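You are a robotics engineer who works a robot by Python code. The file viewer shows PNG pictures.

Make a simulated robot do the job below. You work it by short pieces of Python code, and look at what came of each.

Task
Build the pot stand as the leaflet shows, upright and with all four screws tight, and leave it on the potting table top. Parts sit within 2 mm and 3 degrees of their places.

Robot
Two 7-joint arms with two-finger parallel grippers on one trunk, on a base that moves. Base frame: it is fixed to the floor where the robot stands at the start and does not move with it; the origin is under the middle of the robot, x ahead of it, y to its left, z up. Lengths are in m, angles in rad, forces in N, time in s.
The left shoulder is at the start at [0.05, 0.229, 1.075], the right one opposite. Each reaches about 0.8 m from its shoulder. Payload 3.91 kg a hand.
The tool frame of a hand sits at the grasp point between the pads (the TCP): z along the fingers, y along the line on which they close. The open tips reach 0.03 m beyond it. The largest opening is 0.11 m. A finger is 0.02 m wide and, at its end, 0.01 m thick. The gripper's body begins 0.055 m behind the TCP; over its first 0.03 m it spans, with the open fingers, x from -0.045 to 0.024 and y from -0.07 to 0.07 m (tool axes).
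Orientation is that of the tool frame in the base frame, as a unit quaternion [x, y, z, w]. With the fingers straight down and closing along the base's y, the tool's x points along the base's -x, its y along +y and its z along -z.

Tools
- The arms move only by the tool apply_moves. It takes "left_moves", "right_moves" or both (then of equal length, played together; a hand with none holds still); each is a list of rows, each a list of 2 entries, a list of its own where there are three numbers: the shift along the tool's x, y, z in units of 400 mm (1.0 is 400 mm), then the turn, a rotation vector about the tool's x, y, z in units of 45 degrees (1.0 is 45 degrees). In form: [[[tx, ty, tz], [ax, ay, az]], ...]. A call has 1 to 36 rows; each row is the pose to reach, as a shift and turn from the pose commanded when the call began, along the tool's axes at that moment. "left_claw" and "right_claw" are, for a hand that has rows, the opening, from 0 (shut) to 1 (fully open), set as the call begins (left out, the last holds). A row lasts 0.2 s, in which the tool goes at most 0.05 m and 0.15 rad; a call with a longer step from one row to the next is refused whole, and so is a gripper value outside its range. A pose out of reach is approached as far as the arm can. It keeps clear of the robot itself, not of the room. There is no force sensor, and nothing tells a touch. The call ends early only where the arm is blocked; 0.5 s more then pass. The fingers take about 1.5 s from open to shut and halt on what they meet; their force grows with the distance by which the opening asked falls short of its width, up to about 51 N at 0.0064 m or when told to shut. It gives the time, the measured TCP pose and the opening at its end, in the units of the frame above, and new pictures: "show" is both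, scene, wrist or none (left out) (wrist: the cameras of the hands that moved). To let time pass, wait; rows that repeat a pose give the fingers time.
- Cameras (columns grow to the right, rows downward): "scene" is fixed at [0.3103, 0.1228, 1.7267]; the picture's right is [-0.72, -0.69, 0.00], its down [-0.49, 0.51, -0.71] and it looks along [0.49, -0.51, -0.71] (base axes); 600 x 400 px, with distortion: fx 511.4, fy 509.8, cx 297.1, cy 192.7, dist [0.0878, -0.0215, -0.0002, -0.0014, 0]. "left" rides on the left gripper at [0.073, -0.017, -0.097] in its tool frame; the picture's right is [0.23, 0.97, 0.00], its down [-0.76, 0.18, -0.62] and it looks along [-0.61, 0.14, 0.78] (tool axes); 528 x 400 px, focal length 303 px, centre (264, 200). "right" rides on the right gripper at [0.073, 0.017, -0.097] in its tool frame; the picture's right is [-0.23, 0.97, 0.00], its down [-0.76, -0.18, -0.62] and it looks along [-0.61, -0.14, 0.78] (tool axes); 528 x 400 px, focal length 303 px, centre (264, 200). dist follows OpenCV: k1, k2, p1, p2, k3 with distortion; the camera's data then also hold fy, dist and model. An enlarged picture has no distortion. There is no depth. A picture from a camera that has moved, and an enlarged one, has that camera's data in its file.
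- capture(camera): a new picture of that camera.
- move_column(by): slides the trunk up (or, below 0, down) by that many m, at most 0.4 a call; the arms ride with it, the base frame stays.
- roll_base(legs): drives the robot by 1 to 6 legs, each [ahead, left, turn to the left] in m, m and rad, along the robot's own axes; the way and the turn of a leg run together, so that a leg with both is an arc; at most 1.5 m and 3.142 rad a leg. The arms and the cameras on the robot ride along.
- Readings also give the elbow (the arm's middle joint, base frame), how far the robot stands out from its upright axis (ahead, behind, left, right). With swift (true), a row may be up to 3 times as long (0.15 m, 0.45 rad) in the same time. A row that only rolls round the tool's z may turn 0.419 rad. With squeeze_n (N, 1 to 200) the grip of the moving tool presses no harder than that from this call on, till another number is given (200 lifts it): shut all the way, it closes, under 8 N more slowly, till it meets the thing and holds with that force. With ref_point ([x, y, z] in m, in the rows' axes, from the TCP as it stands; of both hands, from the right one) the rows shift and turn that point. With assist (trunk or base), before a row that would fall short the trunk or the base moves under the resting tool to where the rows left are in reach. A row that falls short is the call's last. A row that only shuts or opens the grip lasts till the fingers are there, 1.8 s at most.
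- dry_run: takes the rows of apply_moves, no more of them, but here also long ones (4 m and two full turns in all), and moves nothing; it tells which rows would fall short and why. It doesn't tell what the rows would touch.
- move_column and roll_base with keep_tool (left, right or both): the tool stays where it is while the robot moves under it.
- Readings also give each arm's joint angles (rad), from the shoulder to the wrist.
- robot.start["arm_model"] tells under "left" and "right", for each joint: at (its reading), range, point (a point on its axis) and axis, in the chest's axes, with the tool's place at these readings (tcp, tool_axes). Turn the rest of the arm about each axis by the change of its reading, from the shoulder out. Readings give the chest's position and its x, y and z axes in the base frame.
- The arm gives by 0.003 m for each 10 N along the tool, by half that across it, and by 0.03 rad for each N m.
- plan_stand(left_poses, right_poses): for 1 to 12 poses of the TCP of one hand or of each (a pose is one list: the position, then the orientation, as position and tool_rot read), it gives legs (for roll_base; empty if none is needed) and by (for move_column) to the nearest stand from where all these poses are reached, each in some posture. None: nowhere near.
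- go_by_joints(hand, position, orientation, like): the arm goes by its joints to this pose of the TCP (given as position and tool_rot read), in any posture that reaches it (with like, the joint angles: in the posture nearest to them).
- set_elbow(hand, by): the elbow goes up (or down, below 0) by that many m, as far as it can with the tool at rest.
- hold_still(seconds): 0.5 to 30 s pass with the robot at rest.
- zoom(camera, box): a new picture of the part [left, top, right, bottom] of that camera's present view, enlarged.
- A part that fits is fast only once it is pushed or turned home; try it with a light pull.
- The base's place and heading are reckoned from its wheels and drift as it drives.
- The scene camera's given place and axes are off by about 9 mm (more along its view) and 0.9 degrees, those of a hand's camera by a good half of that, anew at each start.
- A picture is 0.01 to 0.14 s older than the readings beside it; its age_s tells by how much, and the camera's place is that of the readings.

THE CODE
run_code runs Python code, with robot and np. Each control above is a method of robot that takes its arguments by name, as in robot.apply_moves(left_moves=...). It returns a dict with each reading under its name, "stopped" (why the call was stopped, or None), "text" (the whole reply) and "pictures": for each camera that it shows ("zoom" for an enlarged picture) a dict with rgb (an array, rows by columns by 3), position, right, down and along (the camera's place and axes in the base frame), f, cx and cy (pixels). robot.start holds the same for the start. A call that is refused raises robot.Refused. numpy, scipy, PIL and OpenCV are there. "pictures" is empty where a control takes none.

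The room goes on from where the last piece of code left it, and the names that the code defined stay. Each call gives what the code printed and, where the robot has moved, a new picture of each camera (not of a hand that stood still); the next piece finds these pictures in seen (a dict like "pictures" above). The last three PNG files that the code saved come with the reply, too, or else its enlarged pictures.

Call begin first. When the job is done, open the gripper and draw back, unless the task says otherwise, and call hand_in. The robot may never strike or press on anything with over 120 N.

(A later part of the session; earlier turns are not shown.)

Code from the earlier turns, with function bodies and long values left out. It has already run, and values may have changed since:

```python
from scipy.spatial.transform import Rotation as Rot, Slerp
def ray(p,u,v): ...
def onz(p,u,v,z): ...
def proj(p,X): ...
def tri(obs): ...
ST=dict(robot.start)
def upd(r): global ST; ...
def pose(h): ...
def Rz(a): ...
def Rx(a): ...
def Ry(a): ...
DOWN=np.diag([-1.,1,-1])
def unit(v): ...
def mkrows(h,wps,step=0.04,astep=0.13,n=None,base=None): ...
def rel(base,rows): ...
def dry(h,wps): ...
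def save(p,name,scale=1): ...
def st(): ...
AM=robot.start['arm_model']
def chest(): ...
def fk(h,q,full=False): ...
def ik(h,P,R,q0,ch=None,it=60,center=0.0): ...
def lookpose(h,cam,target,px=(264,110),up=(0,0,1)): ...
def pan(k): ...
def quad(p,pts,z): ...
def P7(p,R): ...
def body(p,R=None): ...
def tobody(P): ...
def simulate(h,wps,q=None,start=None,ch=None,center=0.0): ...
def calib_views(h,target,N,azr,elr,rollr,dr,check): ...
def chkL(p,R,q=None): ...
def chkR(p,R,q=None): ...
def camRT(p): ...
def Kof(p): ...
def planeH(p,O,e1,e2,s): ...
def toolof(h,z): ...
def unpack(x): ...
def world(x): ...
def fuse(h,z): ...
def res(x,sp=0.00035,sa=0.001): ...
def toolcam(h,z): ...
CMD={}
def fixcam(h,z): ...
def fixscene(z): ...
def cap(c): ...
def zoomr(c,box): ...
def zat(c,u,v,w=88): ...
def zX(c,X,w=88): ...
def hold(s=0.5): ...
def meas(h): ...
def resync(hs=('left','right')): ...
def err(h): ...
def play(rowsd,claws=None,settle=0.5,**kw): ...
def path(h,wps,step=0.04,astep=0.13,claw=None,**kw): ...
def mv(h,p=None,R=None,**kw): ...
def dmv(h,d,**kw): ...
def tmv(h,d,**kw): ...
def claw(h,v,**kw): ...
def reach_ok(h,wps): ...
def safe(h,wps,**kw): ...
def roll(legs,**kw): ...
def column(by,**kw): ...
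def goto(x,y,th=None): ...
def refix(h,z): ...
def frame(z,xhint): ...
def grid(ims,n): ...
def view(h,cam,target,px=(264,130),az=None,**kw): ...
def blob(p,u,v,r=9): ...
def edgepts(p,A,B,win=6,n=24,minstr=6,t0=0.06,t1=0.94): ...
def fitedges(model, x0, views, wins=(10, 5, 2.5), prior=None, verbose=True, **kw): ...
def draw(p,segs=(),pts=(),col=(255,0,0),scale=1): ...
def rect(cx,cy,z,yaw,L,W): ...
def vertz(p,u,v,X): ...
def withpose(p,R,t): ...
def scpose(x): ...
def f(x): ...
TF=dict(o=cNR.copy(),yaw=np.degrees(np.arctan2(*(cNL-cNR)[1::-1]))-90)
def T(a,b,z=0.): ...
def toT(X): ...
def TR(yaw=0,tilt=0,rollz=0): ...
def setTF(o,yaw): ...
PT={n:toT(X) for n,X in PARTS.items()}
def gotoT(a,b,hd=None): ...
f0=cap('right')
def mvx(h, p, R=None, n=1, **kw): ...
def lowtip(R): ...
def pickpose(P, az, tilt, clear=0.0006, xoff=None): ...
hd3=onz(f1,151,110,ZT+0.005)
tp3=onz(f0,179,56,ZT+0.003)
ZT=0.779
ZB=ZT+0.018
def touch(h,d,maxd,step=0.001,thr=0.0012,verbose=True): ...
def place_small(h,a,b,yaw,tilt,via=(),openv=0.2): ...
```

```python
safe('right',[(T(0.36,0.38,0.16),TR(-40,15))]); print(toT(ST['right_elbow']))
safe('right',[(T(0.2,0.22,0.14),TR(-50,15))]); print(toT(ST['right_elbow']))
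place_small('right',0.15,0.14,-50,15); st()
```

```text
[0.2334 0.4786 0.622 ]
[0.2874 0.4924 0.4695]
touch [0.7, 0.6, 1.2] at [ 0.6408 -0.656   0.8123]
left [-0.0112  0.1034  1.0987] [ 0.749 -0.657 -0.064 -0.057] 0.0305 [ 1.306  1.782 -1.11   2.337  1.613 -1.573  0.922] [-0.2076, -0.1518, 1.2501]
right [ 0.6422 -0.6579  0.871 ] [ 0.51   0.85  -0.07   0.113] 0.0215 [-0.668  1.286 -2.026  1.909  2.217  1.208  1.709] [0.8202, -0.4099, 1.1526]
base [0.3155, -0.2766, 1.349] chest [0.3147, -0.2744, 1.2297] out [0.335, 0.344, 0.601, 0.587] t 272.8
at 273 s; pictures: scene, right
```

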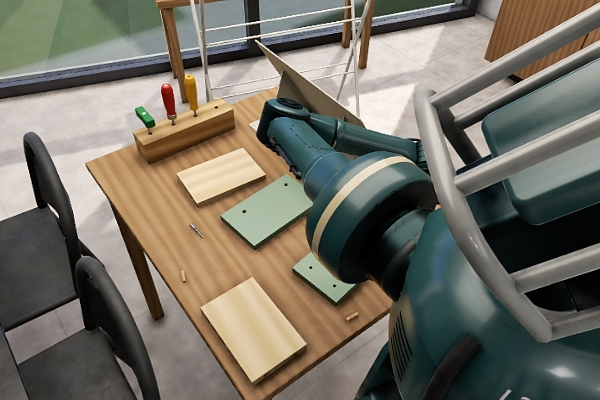

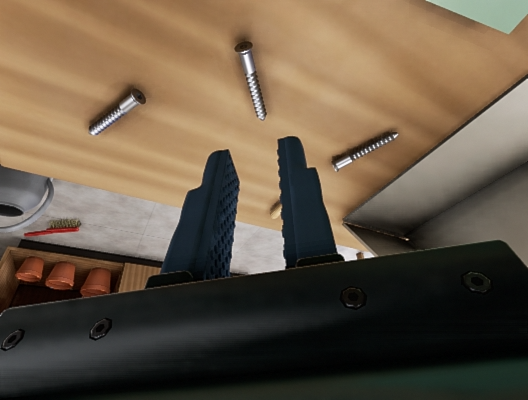

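```python
def pick_small(h,P,az,tilt,openv=0.25,sq=25,xoff=0.002,via=(),lift=0.05):
    p,R=pickpose(P,az,tilt,xoff=xoff)
    safe(h,list(via)+[(p+[0,0,0.05],R)],claw=openv); mvx(h,p+[0,0,0.015],R,step=0.02); dmv(h,[0,0,-0.012],step=0.01)
    e,ok=touch(h,[0,0,-1],0.009,thr=0.001)
    pm,Rm=meas(h); print('tip z',round(pm[2]-lowtip(Rm),4))
    if not ok: raise RuntimeError('no contact')
    dmv(h,[0,0,e+0.0005]); w=claw(h,0,squeeze_n=sq); dmv(h,[0,0,lift],step=0.015); print('width',w,ST[h+'_grip_width'])
safe('right',[(T(0.2,0.22,0.14),TR(-50,15)),(T(0.36,0.38,0.16),TR(-40,15)),(T(0.36,0.6,0.13),TR(0,5))],claw=0.5)
f2=cap('right'); f3=zX('right',T(*PT['d4']),132); save(f3,'a'); st()
```

```text
left [-0.0112  0.1034  1.0987] [ 0.749 -0.657 -0.064 -0.057] 0.0305 [ 1.306  1.782 -1.11   2.337  1.613 -1.573  0.922] [-0.2076, -0.1518, 1.2501]
right [ 0.9442 -0.258   0.9102] [ 0.103  0.994 -0.004  0.044] 0.0546 [-0.826  2.363 -1.009  1.847  1.105  0.387  2.505] [0.8091, -0.1723, 1.3629]
base [0.3155, -0.2766, 1.349] chest [0.3146, -0.2744, 1.2297] out [0.335, 0.295, 0.601, 0.649] t 276.8
at 277 s; pictures: scene, right, a.png
```

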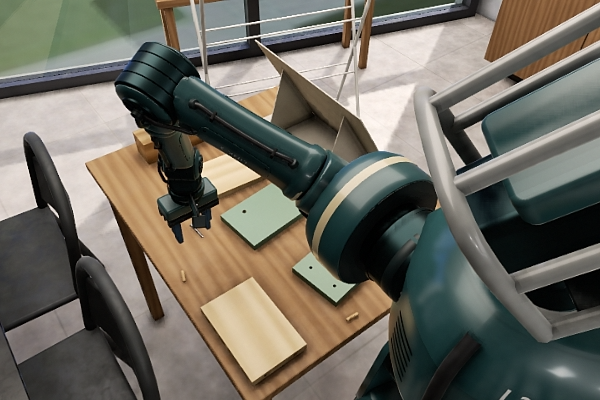

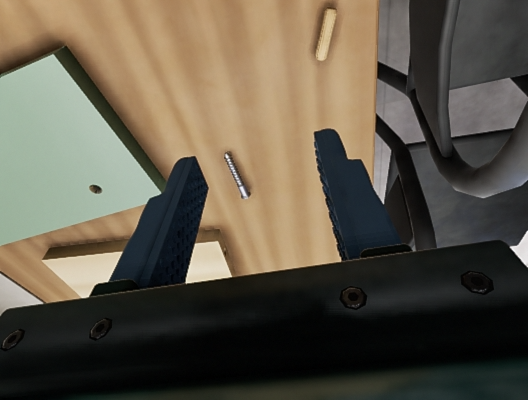

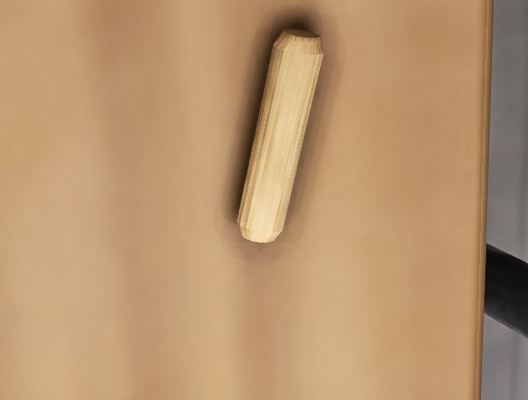

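```python
dA,dB=onz(f3,302,34,ZT+0.004),onz(f3,258,238,ZT+0.004); print(dA,dB,np.linalg.norm(dA-dB))
a3,b3=onz(f2,226.5,153,ZT+0.003),onz(f2,245.5,196,ZT+0.005); print(a3,b3,hd3,tp3)
azof=lambda v:float(np.degrees(np.arctan2(v[1],v[0])))
pick_small('right',(a3+b3)/2,azof(b3-a3),10,lift=0.08)
VIA=[(T(0.36,0.38,0.16),TR(-40,10)),(T(0.2,0.22,0.14),TR(-50,10))]
safe('right',VIA); place_small('right',0.10,0.165,-50,10)
safe('right',VIA[::-1]+[(T(0.34,0.62,0.12),TR(0,5))])
pick_small('right',(dA+dB)/2,azof(dB-dA),5,lift=0.08,sq=20)
safe('right',VIA); place_small('right',0.15,0.055,-50,5); st()
```

```text
[ 0.9254 -0.1972  0.783 ] [ 0.9514 -0.2123  0.783 ] 0.030104976848625786
[ 0.9914 -0.3081  0.782 ] [ 1.0411 -0.3151  0.784 ] [ 1.0422 -0.3176  0.7828] [ 0.9918 -0.3098  0.7808]
touch [0.3, -0.0, -0.2, 0.8, 1.9] at [ 1.013  -0.3107  0.8105]
tip z 0.7792
width 0.0057 0.0057
  off right [ 2.9822  0.001  -3.0807]
touch [1.0] at [ 0.5978 -0.6251  0.8152]
  off right [-0.4798 -0.4305  7.6899]
  off right [-2.1798  0.3695  7.6899]
  off right [-2.1798  0.4695  7.7899]
  off right [-2.1798  0.4695  8.7899]
touch [-0.1, 0.1, 1.1] at [ 0.9376 -0.2047  0.8182]
tip z 0.7873
  off right [-0.7798 -0.2305  7.7304]
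  off right [-0.7798 -0.1305  7.7304]
  off right [-2.2798 -0.5305  7.9304]
width 0.0 0.0
touch [0.1, -0.3, -0.2, -0.4, 0.3, 1.6] at [ 0.6238 -0.7444  0.8106]
  off right [-0.5489 -1.8786  3.6775]
left [-0.0104  0.1034  1.1001] [ 0.749 -0.657 -0.064 -0.057] 0.0305 [ 1.354  1.778 -1.157  2.339  1.606 -1.581  0.922] [-0.208, -0.1481, 1.2505]
right [ 0.6225 -0.7452  0.8725] [ 0.513  0.857 -0.023  0.039] 0.0217 [-0.805  0.983 -2.154  1.428  2.033  1.388  2.063] [0.7604, -0.4709, 1.1092]
base [0.3155, -0.2766, 1.349] chest [0.3143, -0.274, 1.2311] out [0.335, 0.44, 0.6, 0.545] t 340.2
at 340 s; pictures: scene, right
```

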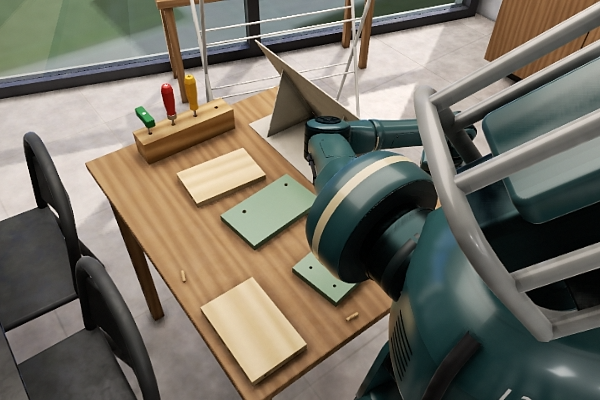

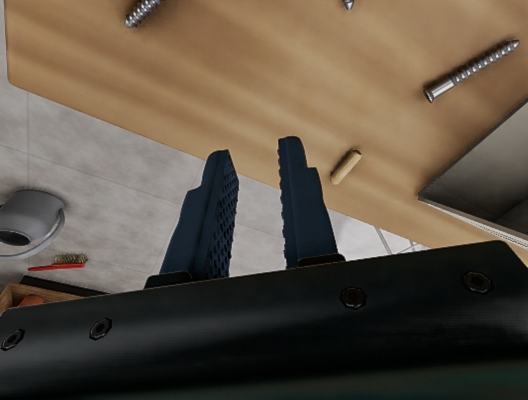

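```python
KEYS=('time','left_','right_','trunk','robot x','stands','chest')
def notes(r): return [l for l in r['text'].split('\n') if l.strip() and not l.startswith(KEYS)]
def play(rowsd,claws=None,settle=0.5,**kw):
    n=max(len(v) for v in rowsd.values())
    rowsd={h:list(v)+[v[-1]]*(n-len(v)) for h,v in rowsd.items()}
    for i in range(0,n,36):
        a={}
        for h,v in rowsd.items():
            a[h+'_moves']=rel(CMD[h],v[i:i+36])
            if claws and claws.get(h) is not None: a[h+'_claw']=claws[h]
        r=upd(robot.apply_moves(**a,**kw)); nt=notes(r)
        if nt: print('NOTE',nt)
        if r.get('stopped') or any('short' in l for l in nt):
            r['stopped']=r.get('stopped') or 'short'; resync(tuple(rowsd)); return r
        for h,v in rowsd.items(): CMD[h]=v[i:i+36][-1]
    if settle: hold(settle)
    for h in rowsd:
        e=pose(h)[0]-CMD[h][0]
        if np.linalg.norm(e)>0.005 and not QUIET: print('  off',h,e*1000)
    return r
QUIET=False
print(err('right')); resync()
safe('right',[(T(0.12,0.14,0.16),TR(-50,0))],claw=0.6); print(err('right')); st()
```

```text
(array([-0.1835, -0.8329,  3.0821]), array([ 4.7284, -4.9182,  6.4408]))
NOTE ["right joints allow a turn about the tool's z of: [1.047, -4.887]"]
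(array([ 1.4944, -2.113 , -1.738 ]), array([ 2.493 , -3.8055, -6.8505]))
left [-0.0104  0.1034  1.1   ] [ 0.749 -0.657 -0.064 -0.057] 0.0305 [ 1.354  1.777 -1.157  2.337  1.606 -1.581  0.922] [-0.208, -0.1481, 1.2505]
right [ 0.6145 -0.6587  0.9366] [0.518 0.856 0.002 0.001] 0.0659 [-0.784  1.225 -2.183  1.841  1.841  1.504  1.892] [0.8081, -0.4294, 1.1565]
base [0.3155, -0.2766, 1.349] chest [0.3143, -0.274, 1.2311] out [0.335, 0.363, 0.601, 0.583] t 342.3
at 342 s; pictures: scene, right
```

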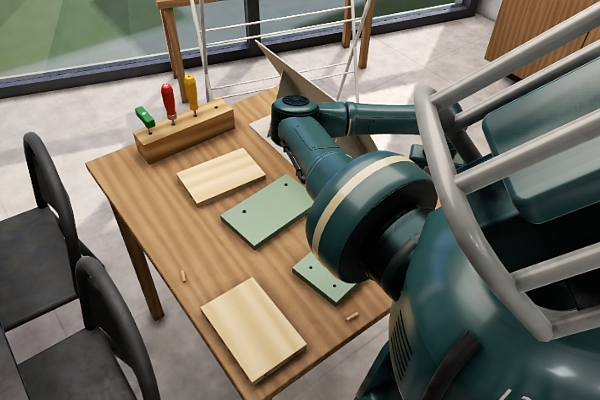

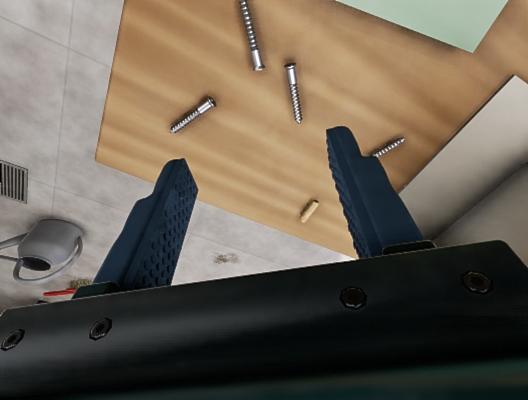

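```python
def notes(r): return [l for l in r['text'].split('\n') if l.strip() and not l.startswith(KEYS) and 'joints allow' not in l]
def touch(h,d,maxd,step=0.001,thr=0.0015,verbose=True):
    d=unit(d); e0=(CMD[h][0]-meas(h)[0])@d; s=0; log=[]; e=0
    while s<maxd-1e-9:
        dmv(h,d*step); s+=step; e=(CMD[h][0]-meas(h)[0])@d-e0; log.append(round(float(e*1000),1))
        if e>thr: break
    if verbose: print('touch',log,'at',meas(h)[0])
    return e,e>thr
safe('right',VIA[::-1]+[(T(0.34,0.62,0.12),TR(0,5))],claw=0.25)
p,R=pickpose((dA+dB)/2,azof(dB-dA),5,xoff=0.002)
safe('right',[(p+[0,0,0.05],R)]); print(err('right'))
mvx('right',p+[0,0,0.015],R,step=0.02); print(err('right')); st()
dmv('right',[0,0,-0.012],step=0.01); print(err('right')); st()
```

```text
(array([ 2.8742, -1.8415,  0.5306]), array([ 4.1201, -4.1724, -4.234 ]))
(array([ 1.5886, -2.5975,  1.1469]), array([ 4.1027, -3.0531, -2.5457]))
left [-0.0104  0.1034  1.1001] [ 0.749 -0.657 -0.064 -0.057] 0.0305 [ 1.351  1.778 -1.161  2.339  1.602 -1.576  0.922] [-0.2041, -0.1488, 1.2495]
right [ 0.9374 -0.2062  0.826 ] [ 0.259  0.965 -0.011  0.041] 0.0278 [-1.175  2.304 -0.614  1.663  1.087  0.265  2.995] [0.8239, -0.1461, 1.2957]
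base [0.3155, -0.2766, 1.349] chest [0.3142, -0.274, 1.2315] out [0.335, 0.295, 0.6, 0.636] t 350.6
NOTE ['right hand out of reach, approached as far as the arm can: row 2 (row 2: joint 1, 7 at its end (1 is at the shoulder); short by 0.007 m and 0.0 rad)']
(array([0., 0., 0.]), array([0., 0., 0.]))
left [-0.0104  0.1034  1.1   ] [ 0.749 -0.657 -0.064 -0.057] 0.0305 [ 1.351  1.778 -1.161  2.339  1.602 -1.576  0.922] [-0.2041, -0.1488, 1.2495]
right [ 0.9379 -0.2057  0.8204] [ 0.259  0.965 -0.011  0.041] 0.0278 [-1.178  2.278 -0.588  1.655  1.045  0.239  3.019] [0.8277, -0.1517, 1.2921]
base [0.3155, -0.2766, 1.349] chest [0.3141, -0.274, 1.2315] out [0.335, 0.295, 0.6, 0.635] t 351.6
at 352 s; pictures: scene, right
```

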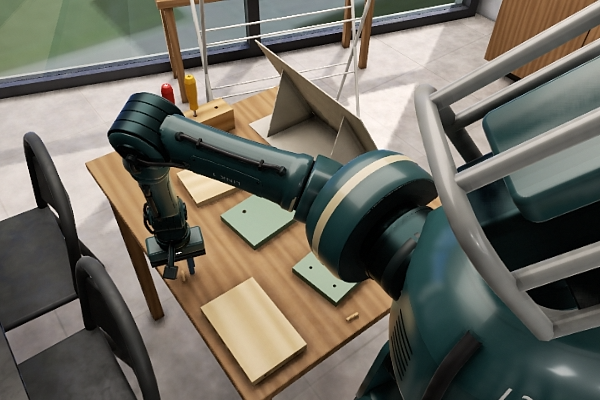

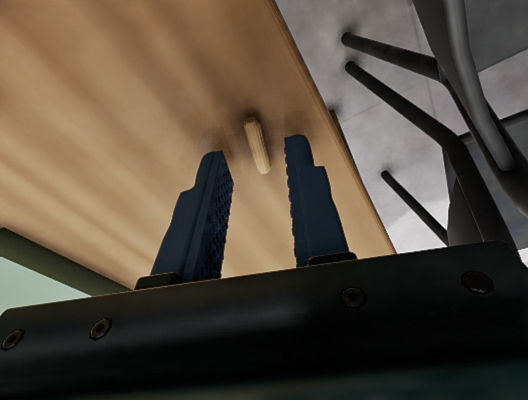

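```python
def postures(h,p,R,n=24,ch=None,seed=0):
    rg=np.array(AM[h]['range']); rs=np.random.default_rng(seed); out=[]
    for i in range(n):
        q,e,m=ik(h,p,R,rs.uniform(rg[:,0]*0.8,rg[:,1]*0.8),ch=ch,it=50,center=0.15)
        if e<5e-4 and not any(np.abs(q-o[1]).max()<0.4 for o in out):
            c,C=chest() if ch is None else ch; el=c+C@fk(h,q,True)[2][3]; out.append((round(float(m.min()),2),q,el))
    return sorted(out,key=lambda o:-o[0])
def byjoints(h,p,R,like):
    r=upd(robot.go_by_joints(hand=h,position=[float(v) for v in p],orientation=Rot.from_matrix(R).as_quat().tolist(),like=[float(v) for v in like])); print(notes(r)); resync(); return r
dmv('right',[0,0,0.17])
for o in postures('right',p+[0,0,0.17],R): print(o[0],o[1],toT(o[2]))
```

```text
NOTE ['right hand out of reach, approached as far as the arm can: row 4 (row 4: joint 2, 7 at its end (1 is at the shoulder); short by 0.025 m and 0.0 rad)']
0.52 [ 1.4832  2.0501 -1.7173  1.8994  1.4483 -1.3598  1.744 ] [0.2615 0.3693 0.4584]
0.51 [ 0.8336  2.0599 -1.3635  1.8997 -1.4832  1.0519 -1.3918] [0.2606 0.4023 0.5396]
0.47 [ 2.3516  0.5075  2.0952  1.8994 -2.2755 -0.5305  0.0483] [0.1474 0.6896 0.6278]
0.43 [ 0.3997  2.131  -1.1568  1.8998 -1.2906  0.8219 -1.4449] [0.2506 0.4441 0.5908]
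0.35 [ 2.6157  0.6442  2.1465  1.8996  0.2086  0.3883 -2.5692] [0.1803 0.6244 0.6503]
0.27 [ 1.1275  0.1859  1.5215  1.8996 -1.1774 -1.7407 -0.1476] [0.0597 0.7695 0.3219]
0.23 [-0.1926  2.3339 -0.9944  1.8994  2.4662 -0.4642  1.3048] [0.2153 0.5446 0.6465]
0.2 [ 2.7668  0.7212  2.156   1.8997 -0.2446  0.3909 -2.1871] [0.1974 0.5869 0.6525]
0.16 [-0.775   0.9124  1.0419  1.8997 -2.0558  1.8458 -1.5479] [0.2332 0.3789 0.3174]
0.16 [-0.7701  0.9108  1.0408  1.8995  1.083  -1.8493  1.5917] [0.2329 0.3792 0.3165]
0.12 [-0.4259  2.4463 -0.9874  1.8998 -0.0952  0.3827 -2.313 ] [0.1918 0.5995 0.6526]
0.05 [ 2.9131  0.7916  2.1509  1.8993  2.5374 -0.446   1.2491] [0.212  0.5525 0.6483]
at 353 s; pictures: scene, right
```

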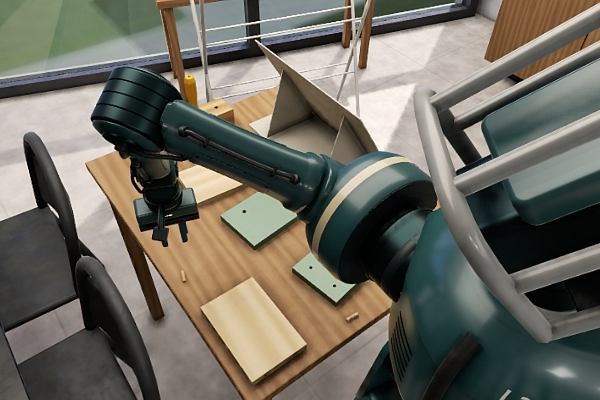

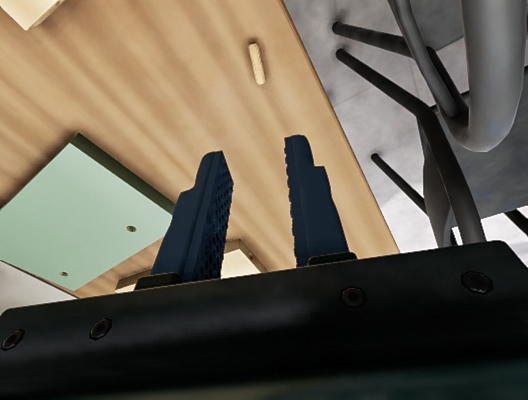

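```python
r=path('right',[(T(0.42,0.55,0.2),TR(-5,5))]); st()
pp,RR=T(0.42,0.52,0.26),TR(-10,5)
q,e,m=ik('right',pp,RR,[1.48,2.05,-1.72,1.9,1.45,-1.36,1.74]); print(q,e)
byjoints('right',pp,RR,q); st()
pick_small('right',(dA+dB)/2,azof(dB-dA),5,lift=0.08,sq=20); print(err('right'))
```

```text
left [-0.0104  0.1034  1.1   ] [ 0.748 -0.658 -0.064 -0.056] 0.0305 [ 1.356  1.777 -1.154  2.337  1.609 -1.587  0.922] [-0.2054, -0.1471, 1.2444]
right [ 0.9919 -0.3193  0.9756] [ 0.144  0.989 -0.001  0.042] 0.0278 [-0.723  2.356 -1.304  1.696  0.915  0.654  2.674] [0.8054, -0.1918, 1.379]
base [0.3155, -0.2766, 1.349] chest [0.3149, -0.2746, 1.2291] out [0.335, 0.295, 0.601, 0.711] t 355.0
[ 1.474   2.3489 -1.5647  1.7347  1.5489 -1.4596  1.1228] 2.686164400786171e-09
[]
left [-0.0104  0.1034  1.1   ] [ 0.748 -0.658 -0.064 -0.056] 0.0305 [ 1.368  1.778 -1.18   2.34   1.597 -1.576  0.922] [-0.2085, -0.15, 1.2527]
right [ 0.9859 -0.3475  1.0383] [ 0.192  0.98  -0.006  0.043] 0.0278 [ 1.442  2.349 -1.574  1.733  1.567 -1.419  1.126] [0.7338, -0.5253, 1.26]
base [0.3155, -0.2766, 1.349] chest [0.3148, -0.2746, 1.2328] out [0.335, 0.295, 0.6, 0.712] t 360.1
touch [-0.1, -0.2, -0.4, 0.5, 1.5] at [ 0.9384 -0.2037  0.8103]
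tip z 0.7795
width 0.0061 0.0059
(array([-1.6617, -1.5313,  1.2015]), array([-7.0057,  0.6325,  2.2083]))
at 375 s; pictures: scene, right
```

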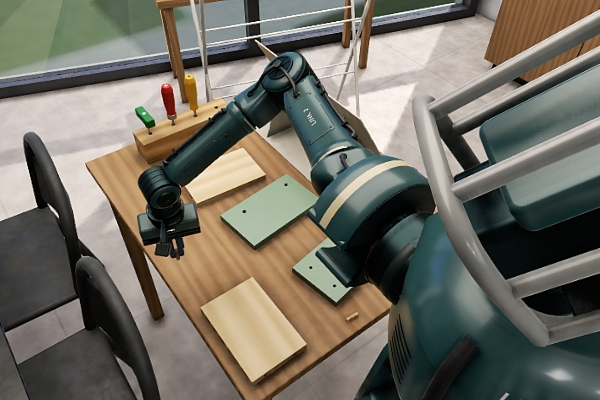

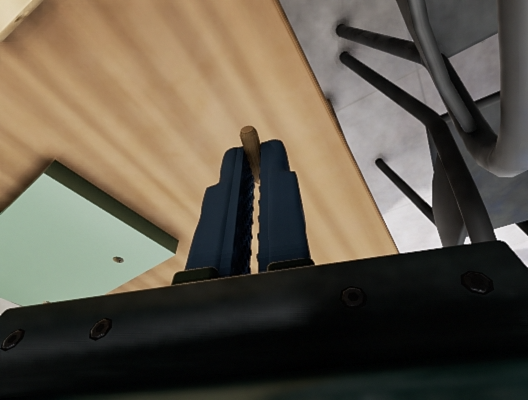

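```python
place_small('right',0.255,0.475,0,5)
safe('right',[(T(0.45,0.44,0.2),TR(0,10))],claw=1); column(-0.08)
v=cap('right'); save(draw(v,rect(*T(0.573,0.408)[:2],ZB,np.radians(TF['yaw']+86),0.2,0.13)),'a'); st()
```

```text
touch [0.2, 0.2, 0.2, 0.0, 0.4, 1.4] at [ 0.815  -0.356   0.8107]
left [-0.0102  0.1048  1.0199] [ 0.748 -0.658 -0.064 -0.056] 0.0305 [ 1.319  1.777 -1.098  2.332  1.628 -1.595  0.92 ] [-0.2066, -0.1494, 1.165]
right [ 0.9958 -0.43    0.8993] [ 0.099  0.991 -0.011  0.085] 0.1097 [ 1.007  2.386 -1.81   1.642  1.874 -0.815  0.696] [0.7317, -0.5052, 1.2528]
base [0.3155, -0.2766, 1.349] chest [0.3147, -0.2732, 1.1437] out [0.335, 0.295, 0.601, 0.735] t 394.6
at 395 s; pictures: scene, right, left, a.png
```

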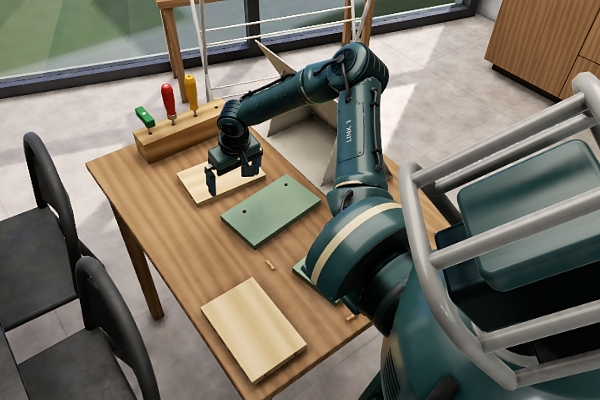

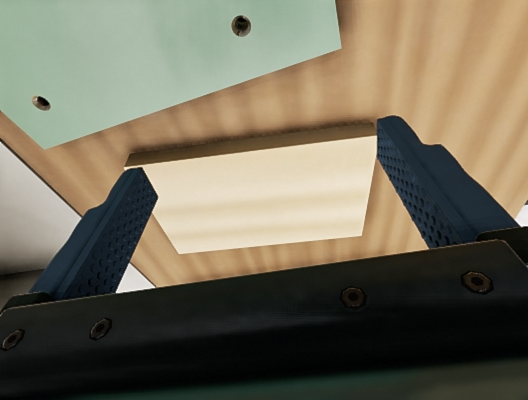

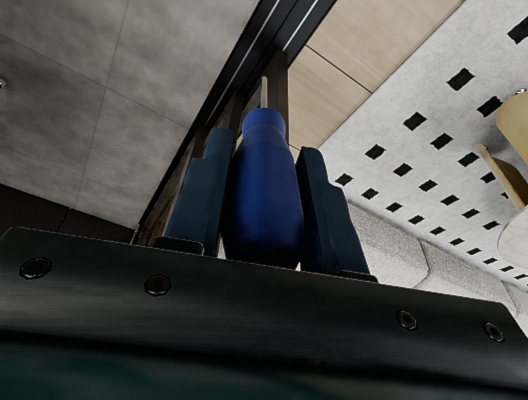

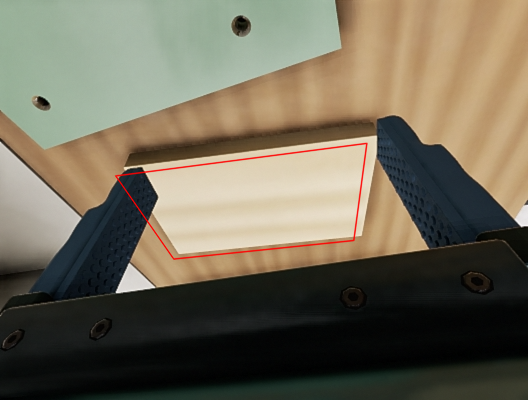

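```python
def fitboard(views,a,b,yaw,L,W=0.13,z=None,wins=(14,7,3)):
    z=ZB if z is None else z; X=T(a,b)
    x=fitedges(lambda x,k:rect(x[0],x[1],z,x[2],L,W),[X[0],X[1],np.radians(TF['yaw']+yaw)],views,wins=wins)
    t=toT([x[0],x[1],z]); return np.array([t[0],t[1],np.degrees(x[2])-TF['yaw']])
def brect(B,L,W=0.13,z=None): return rect(*T(B[0],B[1])[:2],ZB if z is None else z,np.radians(TF['yaw']+B[2]),L,W)
Bs1=fitboard([v],0.565,0.417,86,0.2); print(Bs1, toT(onz(v,341,47,ZB)),toT(onz(v,46,149,ZB)))
def presspose(a,b,yaw,tilt,z=None):
    R=TR(yaw,tilt); z=ZB if z is None else z
    c=np.array([0.01*np.sign(tilt),0,0.03]); X=T(a,b); X[2]=z
    return X-R@c,R
W=[(Bs1[0],Bs1[1],-40),(0.565,0.56,-40),(0.555,0.575,5),(0.53,0.59,54),(0.385,0.60,54)]
wps=[presspose(a,b,y,15) for a,b,y in W]
print(reach_ok('right',[(wps[0][0]+[0,0,0.05],wps[0][1])]+wps))
```

```text
fit n 86 med 0.24 inl 0.84
[ 0.5664  0.4169 85.5831] [0.4403 0.4952 0.018 ] [0.4654 0.2787 0.018 ]
(True, 'every row is in reach')
at 395 s; pictures: scene
```

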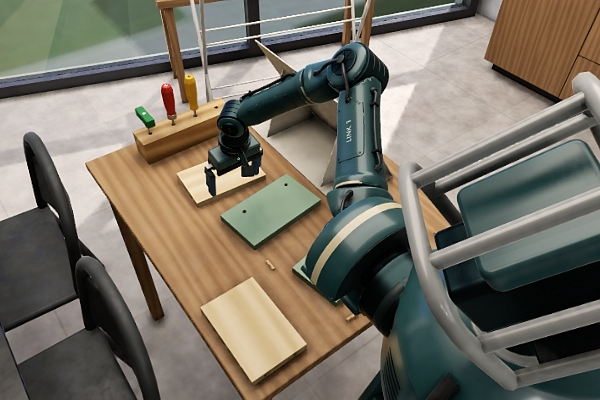

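```python
h='right'
safe(h,[(wps[0][0]+[0,0,0.04],wps[0][1])]); mvx(h,wps[0][0]+[0,0,0.004],wps[0][1],step=0.02)
e,ok=touch(h,[0,0,-1],0.012,thr=0.0028)
off=CMD[h][0]-wps[0][0]; dR=CMD[h][1]@wps[0][1].T; print(off)
path(h,[(wps[1][0]+off,dR@wps[1][1])],step=0.012); print(err(h))
```

```text
touch [0.1, 0.7, 0.5, 1.4, 2.4, 3.3] at [ 1.109  -0.4797  0.8296]
[ 0.0005  0.0013 -0.002 ]
(array([ 1.5898, -2.2008,  2.5181]), array([-4.8582, -3.4406, -3.8952]))
at 409 s; pictures: scene, right
```

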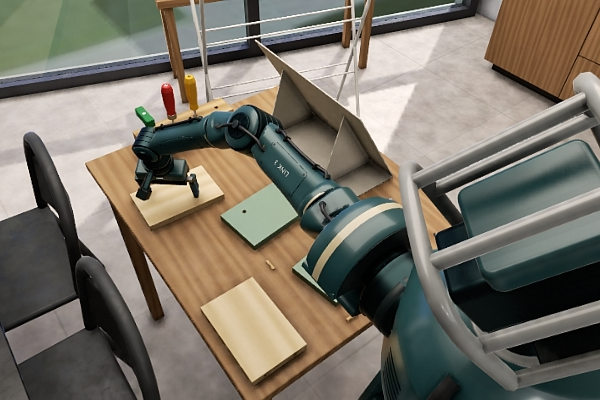

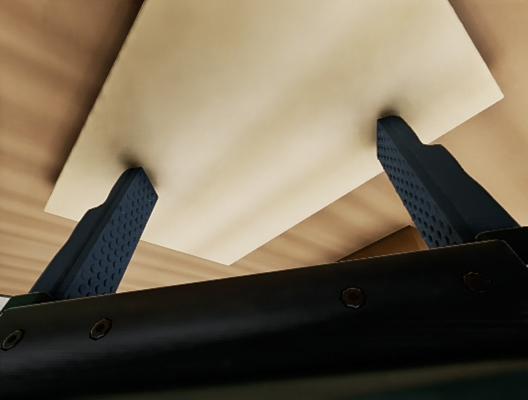

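```python
path(h,[(w[0]+off,dR@w[1]) for w in wps[2:4]],step=0.012,astep=0.06); print(err(h))
v=cap('right'); Bs1=fitboard([v],0.53,0.59,180,0.2,wins=(30,15,7,3)); print(Bs1); save(draw(v,brect(Bs1,0.2)),'a')
```

```text
(array([ 1.9583, -1.4575,  1.4246]), array([-7.1842, -9.4847, -3.8704]))
fit n 36 med 0.14 inl 0.75
[  0.5265   0.5941 179.8295]
at 415 s; pictures: scene, right, a.png
```

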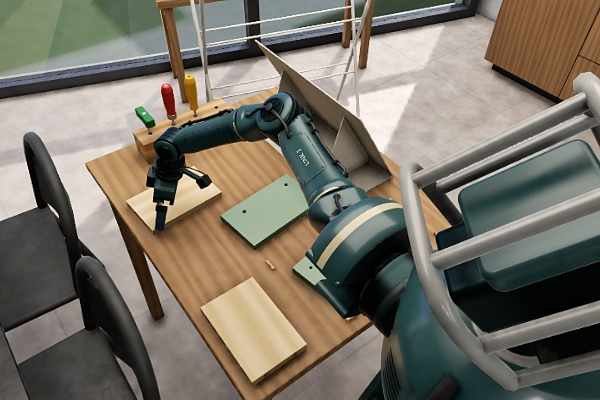

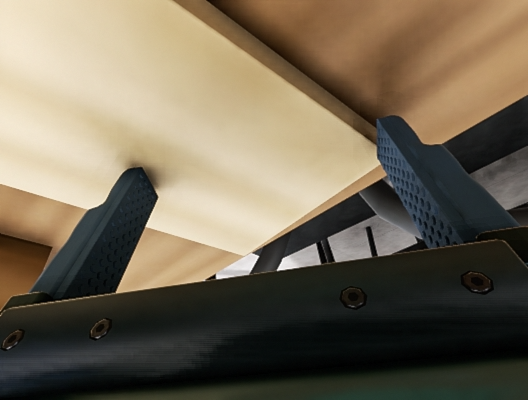

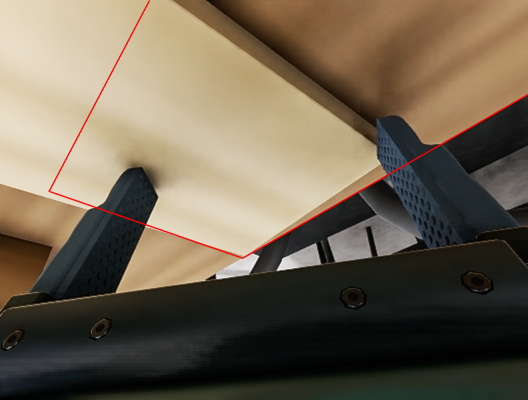

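```python
dmv(h,[0,0,0.04]); safe(h,[(T(0.42,0.56,0.17),TR(0,5))])
v=cap('right'); st()
```

```text
left [-0.0112  0.1026  1.0186] [ 0.748 -0.658 -0.064 -0.056] 0.0306 [ 1.295  1.78  -1.089  2.335  1.621 -1.58   0.922] [-0.2066, -0.1502, 1.1686]
right [ 0.9946 -0.3082  0.9486] [ 0.107  0.993 -0.005  0.042] 0.1097 [ 0.99   2.265 -1.477  1.71   1.826 -1.126  0.988] [0.7602, -0.4807, 1.2494]
base [0.3155, -0.2766, 1.349] chest [0.3145, -0.2743, 1.1463] out [0.335, 0.295, 0.601, 0.71] t 419.3
at 419 s; pictures: scene, right
```

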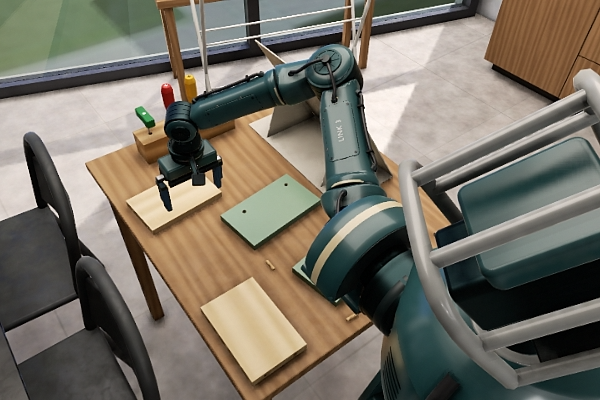

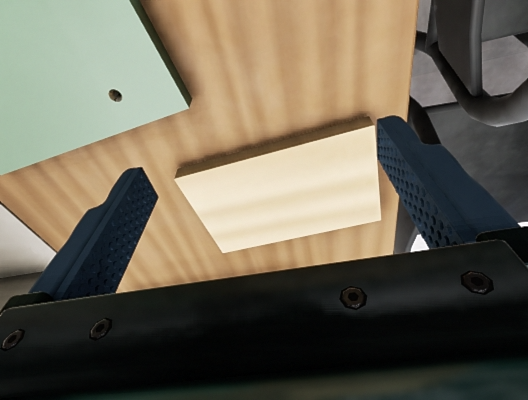

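```python
def boardfrom(v,pts,L,W=0.13,z=None):
    z=ZB if z is None else z
    X=np.array([toT(onz(v,u,w,z)) for u,w in pts]); c=X.mean(0); d=X[1]-X[0]+X[2]-X[3]
    return fitboard([v],c[0],c[1],azof(d),L,W,z=z,wins=(6,3))
Bs1=boardfrom(v,[(175,178),(372,124),(381,220),(222,252)],0.2); print(Bs1)
def slide(h,W,tilt,press=0.006,step=0.012,astep=0.06,lift=0.04,z=None):
    wps=[presspose(a,b,y,tilt,z) for a,b,y in W]
    ok,t=reach_ok(h,[(wps[0][0]+[0,0,0.04],wps[0][1])]+wps)
    if not ok: raise RuntimeError(t)
    safe(h,[(wps[0][0]+[0,0,0.04],wps[0][1])]); mvx(h,wps[0][0]+[0,0,0.003],wps[0][1],step=0.02)
    dmv(h,[0,0,-0.003-press],step=0.003); print('press',err(h))
    off=CMD[h][0]-wps[0][0]; dR=CMD[h][1]@wps[0][1].T
    for w in wps[1:]:
        r=path(h,[(w[0]+off,dR@w[1])],step=step,astep=astep); print('  ',err(h))
        if r.get('stopped'): break
    dmv(h,[0,0,0.008+press],step=0.005); dmv(h,[0,0,lift])
y0=-45; dy=180-Bs1[2]
slide(h,[(Bs1[0],Bs1[1],y0),(0.565,0.575,y0+dy/3),(0.56,0.58,y0+2*dy/3),(0.55,0.59,y0+dy)],12)
safe(h,[(T(0.42,0.58,0.17),TR(0,5))]); v=cap('right')
```

```text
fit n 96 med 0.38 inl 1.0
[ 0.5658  0.5539 94.2498]
  off right [1.9106 0.6914 8.2791]
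press (array([ 1.3812, -0.5328,  7.9753]), array([ 0.2124,  0.7445, -9.5529]))
  off right [ 1.0669 -5.4185  8.2791]
   (array([ 1.4552, -5.5832,  8.1681]), array([ -3.0558,  -5.6339, -20.7761]))
  off right [ 2.696  -4.1435  8.7791]
   (array([ 3.4451, -4.1368,  7.7134]), array([  0.8798, -12.6286, -23.9749]))
  off right [ 2.7439 -3.8932  7.9791]
   (array([ 2.9552, -3.5017,  7.3506]), array([  9.1713, -10.4899, -22.2958]))
at 438 s; pictures: scene, right
```

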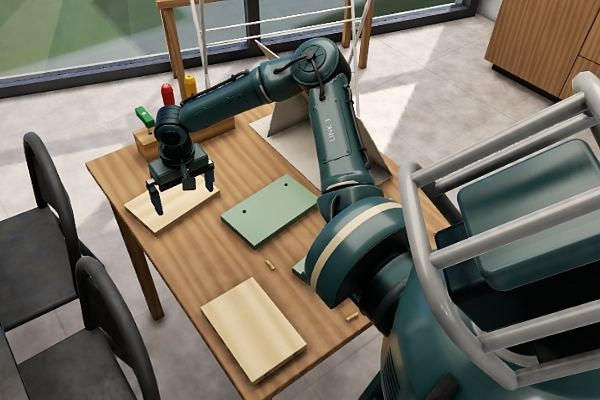

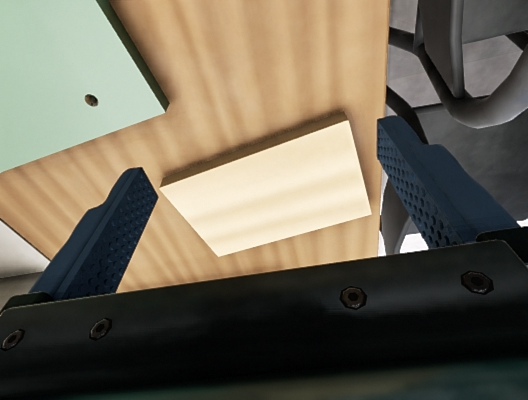

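```python
Bs1=boardfrom(v,[(160,186),(349,120),(371,213),(218,256)],0.2); print(Bs1)
Sx=cap('scene')
for z in(0.78,0.85,0.92): print(z,[toT(onz(Sx,u,w,z))[:2] for u,w in[(92,257),(120,300),(148,360),(30,133),(60,180)]])
print(tri([(v,462,128),(f0,462,130)]), toT(tri([(v,462,128),(f0,462,130)])[0]))
print([toT(onz(v,u,w,ZT)) for u,w in[(388,5),(385,115),(378,250)]])
```

```text
fit n 96 med 0.32 inl 1.0
[ 0.5652  0.5582 99.4472]
0.78 [array([0.5191, 0.7889]), array([0.3673, 0.7855]), array([0.2016, 0.7974]), array([1.0818, 0.7553]), array([0.8265, 0.7571])]
0.85 [array([0.4528, 0.7941]), array([0.3123, 0.7909]), array([0.1587, 0.8019]), array([0.974, 0.763]), array([0.7376, 0.7646])]
0.92 [array([0.3866, 0.7992]), array([0.2572, 0.7963]), array([0.1159, 0.8064]), array([0.8663, 0.7706]), array([0.6486, 0.7721])]
(array([ 1.0321, -0.1818,  0.9054]), [0.012821072240534873, 0.012821072240534977]) [0.4319 0.691  0.1264]
[array([0.4092, 0.6818, 0.    ]), array([0.4995, 0.6832, 0.    ]), array([0.7092, 0.6818, 0.    ])]
at 438 s; pictures: none, as the robot has not moved
```

```python
claw(h,0.7)
slide(h,[(Bs1[0],Bs1[1],5),(0.56,0.622,5),(0.46,0.622,5),(0.365,0.615,5)],12,press=0.002)
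safe(h,[(T(0.33,0.56,0.25),TR(0,-15))],claw=1); v=cap('right'); st()
```

```text
press (array([ 1.5669, -2.6837,  3.3463]), array([ 0.6901, -7.0785, -5.9988]))
   (array([ 0.8619, -2.9463,  3.0784]), array([ 0.2237, -6.933 , -6.4883]))
  off right [2.6144 1.0523 4.3684]
   (array([2.2916, 0.2402, 3.3578]), array([ 1.5385, -7.2742, -4.4385]))
   (array([2.805 , 0.3622, 3.6619]), array([ 2.0435, -5.2208, -5.0777]))
left [-0.01    0.1034  1.0176] [ 0.748 -0.658 -0.064 -0.057] 0.0306 [ 1.302  1.777 -1.075  2.332  1.634 -1.597  0.922] [-0.2047, -0.1491, 1.1641]
right [ 0.906  -0.287   1.0294] [ 0.104  0.986  0.014 -0.128] 0.1099 [ 0.963  2.388 -1.258  1.799  2.183 -1.503  0.965] [0.7324, -0.4951, 1.2712]
base [0.3155, -0.2766, 1.349] chest [0.3157, -0.2744, 1.1417] out [0.335, 0.295, 0.601, 0.682] t 458.3
at 458 s; pictures: scene, right
```

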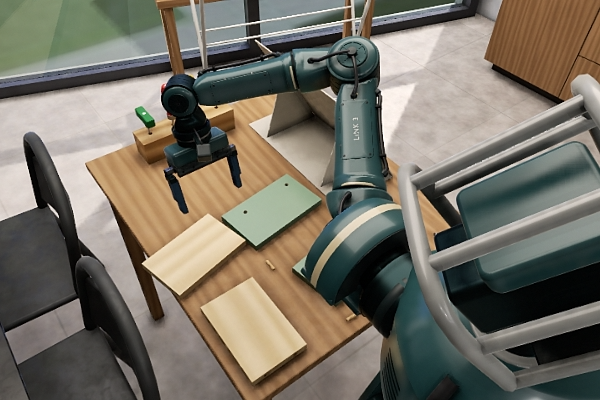

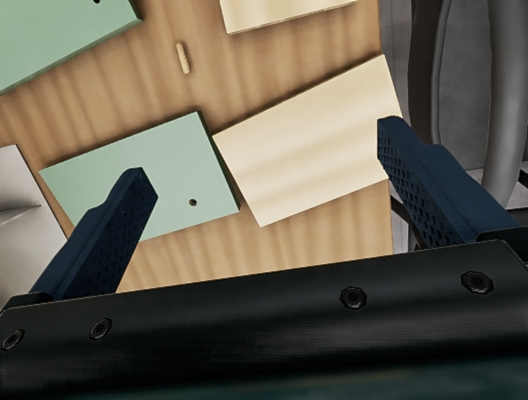

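```python
column(0.08)
safe('right',[(T(0.2,0.72,0.33),TR(45,0))])
gotoT(-0.36,0.42,0); st()
safe('right',[body([0.45,-0.2,1.08],DOWN)]); v=cap('right'); st()
```

```text
left [0.5582 0.0645 1.1001] [-0.091  0.992  0.008  0.085] 0.0306 [ 1.304  1.777 -1.075  2.332  1.634 -1.597  0.922] [0.297, 0.2479, 1.2416]
right [ 0.3948 -0.7679  1.1092] [0.456 0.89  0.004 0.   ] 0.1099 [ 0.782  1.983 -0.705  2.159  1.88  -1.504  1.075] [0.092, -0.7904, 1.3133]
base [0.1973, -0.2822, -0.168] chest [0.1996, -0.2813, 1.2213] out [0.335, 0.295, 0.601, 0.584] t 468.6
left [0.5583 0.0645 1.1001] [-0.091  0.992  0.008  0.085] 0.0306 [ 1.285  1.778 -1.054  2.33   1.639 -1.597  0.922] [0.297, 0.2479, 1.2416]
right [ 0.6079 -0.5528  1.0802] [ 0.085  0.996  0.002 -0.001] 0.1099 [ 1.461  0.798 -1.272  1.833  1.555 -1.799  1.025] [0.4009, -0.7573, 1.2011]
base [0.1973, -0.2822, -0.168] chest [0.1992, -0.2813, 1.2206] out [0.496, 0.295, 0.601, 0.506] t 471.3
at 471 s; pictures: scene, right, left
```

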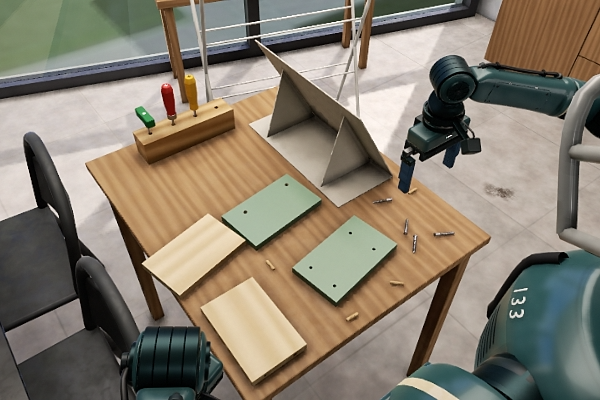

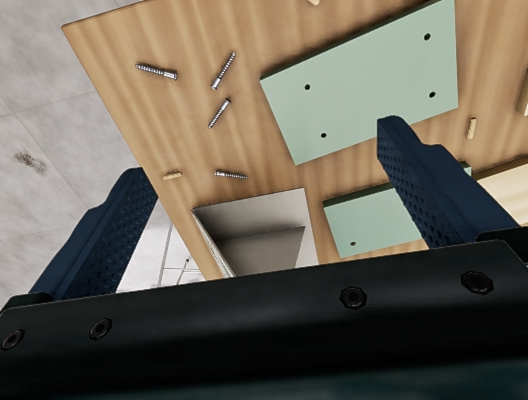

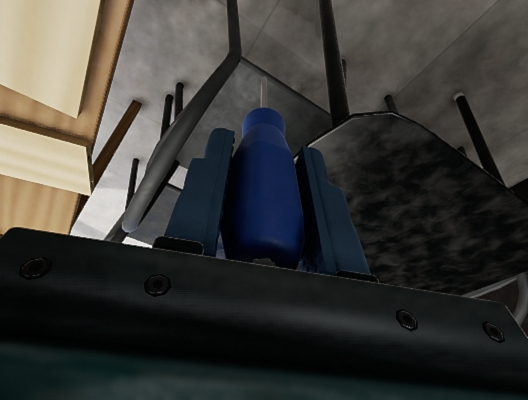

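```python
TW=0.682
def tedges(x,which='nrl',amax=0.5):
    o=np.array([x[0],x[1],ZT]); R=Rz(np.degrees(x[2])); P=lambda a,b:o+R@[a,b,0]; s=[]
    if 'n' in which: s+=[(P(0,b),P(0,b+0.17)) for b in(0,0.17,0.34,0.51)]
    if 'r' in which: s+=[(P(0,0),P(0.15,0)),(P(0.15,0),P(0.3,0))]
    if 'l' in which: s+=[(P(0,TW),P(0.12,TW)),(P(0.12,TW),P(0.25,TW))]
    return s
def reloc(views,which='nrl',x0=None,wins=(12,6,3)):
    x0=[TF['o'][0],TF['o'][1],np.radians(TF['yaw'])] if x0 is None else x0
    x=fitedges(lambda x,k:tedges(x,which),x0,views,wins=wins)
    print('reloc shift',x[:2]-TF['o'][:2],np.degrees(x[2])-TF['yaw']); setTF([x[0],x[1],ZT],float(np.degrees(x[2]))); return x
c0=onz(v,62,27,ZT); c1=onz(v,205,278,ZT)
x=reloc([v],'nr',[c0[0],c0[1],np.radians(azof(c1-c0))],wins=(4,2.5))
BA=fitboard([v],0.153,0.326,99.8,0.22); print(BA, 'robot',toT(ST['chest position']),np.degrees(ST['robot x, y, heading'][2])-TF['yaw'])
safe('right',[(T(0.04,0.33,0.19),TR(0,-12))],claw=1); v2=cap('right')
zd=[zX('right',T(*PT[n]),132) for n in('d2','d3')]
save(grid([draw(v,tedges(x)+brect(BA,0.22)),draw(v2,tedges(x)+brect(BA,0.22))]+zd,2),'a'); st()
```

```text
fit n 60 med 0.11 inl 0.88
reloc shift [0.0353 0.0081] 2.940420862257339
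fit n 89 med 0.14 inl 0.99
[ 0.1537  0.3294 99.633 ] robot [-0.3738  0.4255  0.4416] -0.6027940689308515
left [0.5582 0.0645 1.1001] [-0.091  0.992  0.008  0.085] 0.0306 [ 1.285  1.778 -1.054  2.33   1.639 -1.597  0.922] [0.297, 0.2479, 1.2416]
right [ 0.5933 -0.4412  0.9692] [ 0.078  0.991  0.006 -0.104] 0.1099 [ 1.274  0.492 -1.393  1.695  1.508 -1.723  1.178] [0.4543, -0.6891, 1.1426]
base [0.1973, -0.2822, -0.168] chest [0.1992, -0.2814, 1.2206] out [0.506, 0.295, 0.601, 0.421] t 473.7
at 474 s; pictures: scene, right, a.png
```

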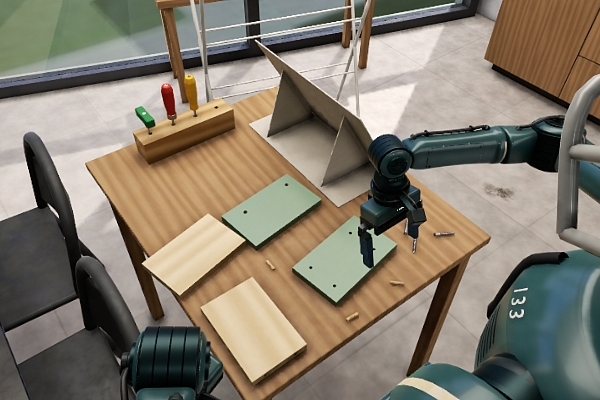

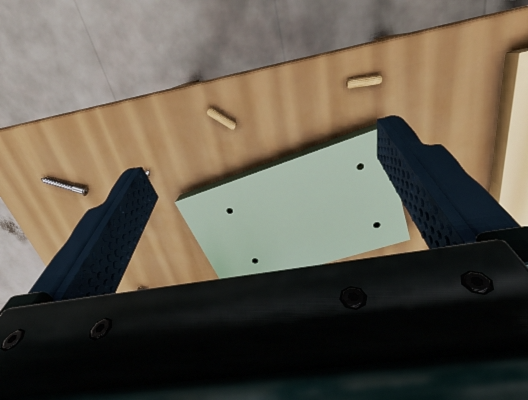

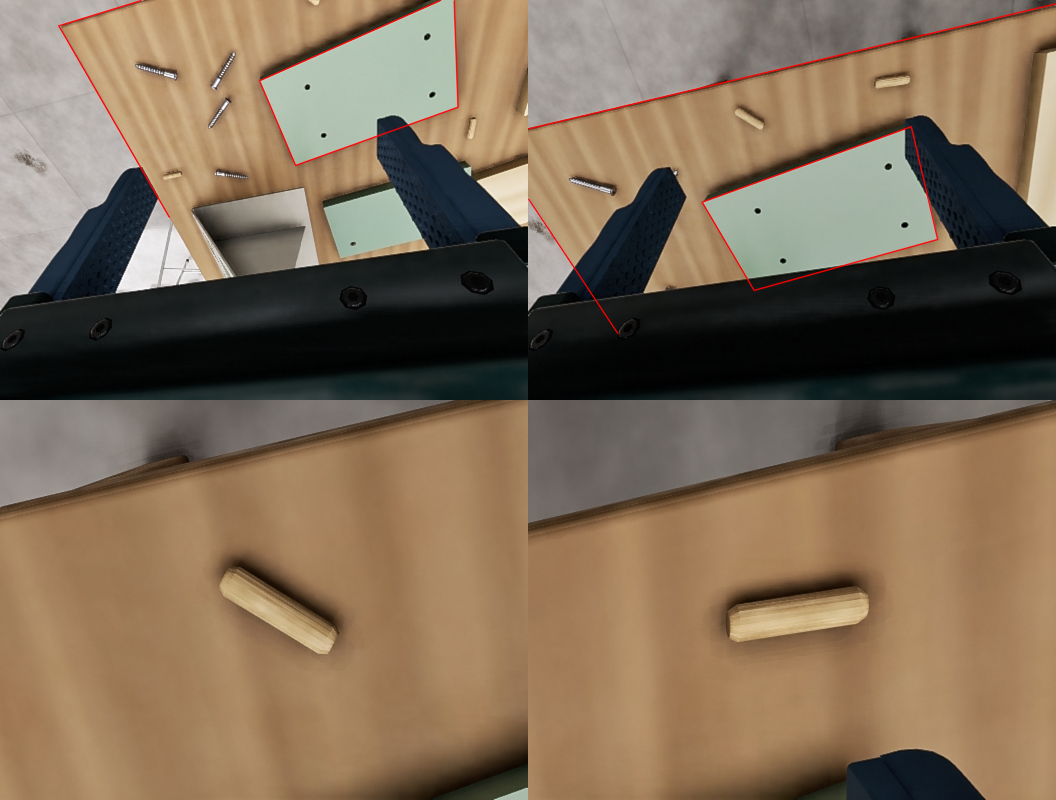

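```python
D2=[onz(zd[0],227,176,ZT+0.004),onz(zd[0],334,243,ZT+0.004)]; D3=[onz(zd[1],203,223,ZT+0.004),onz(zd[1],338,202,ZT+0.004)]
print([ (toT((a+b)/2),azof(b-a)-TF['yaw'],np.linalg.norm(a-b)) for a,b in(D2,D3)])
pick_small(h,(D2[0]+D2[1])/2,azof(D2[1]-D2[0]),0,sq=15,xoff=0,lift=0.06)
if ST['right_grip_width']>0.004: place_small(h,0.135,0.055,0,0)
pick_small(h,(D3[0]+D3[1])/2,azof(D3[1]-D3[0]),0,sq=15,xoff=0,lift=0.06,via=[(T(0.08,0.25,0.1),TR(40,0))])
if ST['right_grip_width']>0.004: place_small(h,0.19,0.085,0,0)
safe(h,[(T(0.19,0.44,0.13),TR(0,0))],claw=0.6); zq=zX('right',T(0.255,0.475,0),132); save(zq,'a'); st()
```

```text
[(array([0.0369, 0.2818, 0.004 ]), 45.636461561998885, np.float64(0.029655948908315716)), (array([0.0313, 0.4169, 0.004 ]), 86.48981466450084, np.float64(0.029526288322538452))]
touch [-0.7, -0.3, 0.8, 1.5] at [ 0.5814 -0.4871  0.8105]
tip z 0.7805
width 0.0063 0.0063
touch [0.2, -0.3, 0.5, 0.5, 0.8, 1.8] at [ 0.6428 -0.7262  0.8104]
touch [-0.1, 0.4, 1.5] at [ 0.5986 -0.3548  0.8101]
tip z 0.78
width 0.0064 0.0064
touch [0.5, 0.1, 0.2, 0.4, 0.2, 0.7, 1.5] at [ 0.7046 -0.7073  0.81  ]
left [0.5587 0.0633 1.0999] [-0.091  0.992  0.008  0.085] 0.0306 [ 1.274  1.782 -1.056  2.334  1.634 -1.587  0.922] [0.2971, 0.2469, 1.2457]
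right [ 0.7562 -0.3581  0.9097] [0.081 0.997 0.    0.001] 0.066 [ 1.292 -0.073 -1.463  0.749  1.286 -1.45   0.815] [0.5056, -0.5234, 1.1398]
base [0.1973, -0.2822, -0.168] chest [0.198, -0.2818, 1.2242] out [0.61, 0.295, 0.601, 0.295] t 540.9
at 541 s; pictures: scene, right, a.png
```

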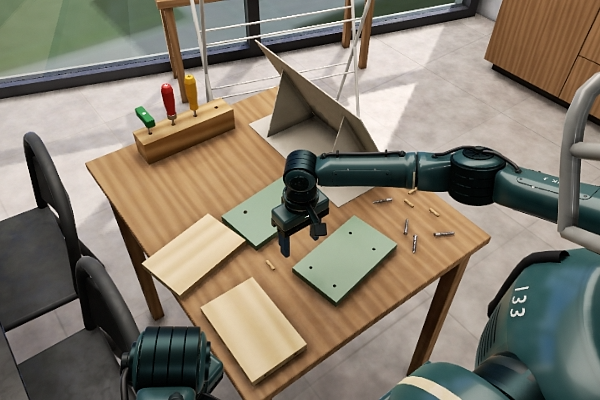

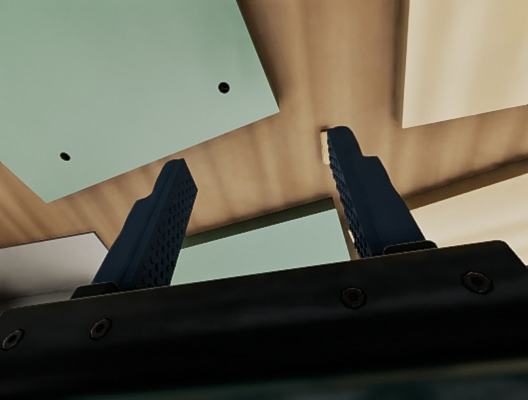

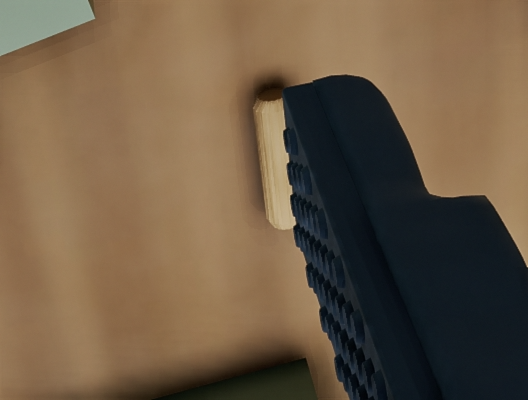

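```python
ZT=0.780; ZB=ZT+0.018; TF['o'][2]=ZT; setTF(TF['o'],TF['yaw'])
safe('left',[body([0.3,0.3,1.15],Rz(-20)@Ry(-20)@DOWN)])
safe(h,[(T(0.1,0.36,0.2),TR(0,0))],claw=1)
gotoT(-0.33,0.48)
safe(h,[(T(0.19,0.45,0.13),TR(0,0))]); zq=zX('right',T(0.255,0.475,0),132); v=cap(h); BA=fitboard([v],*BA,0.22); print(BA); save(zq,'a'); st()
```

```text
fit n 41 med 0.03 inl 0.9
[ 0.1527  0.3304 99.6468]
left [0.5984 0.0099 1.1489] [ 0.252  0.952 -0.045  0.167] 0.0306 [ 1.384  1.614 -0.881  2.485  1.798 -1.567  0.562] [0.3974, 0.2875, 1.2324]
right [ 0.7587 -0.3443  0.9099] [0.08  0.997 0.    0.001] 0.1096 [ 1.251  0.185 -1.464  1.204  1.258 -1.499  1.002] [0.5444, -0.5545, 1.1255]
base [0.2543, -0.2343, -0.171] chest [0.2522, -0.2332, 1.2228] out [0.565, 0.295, 0.603, 0.331] t 548.3
at 548 s; pictures: scene, right, left, a.png
```

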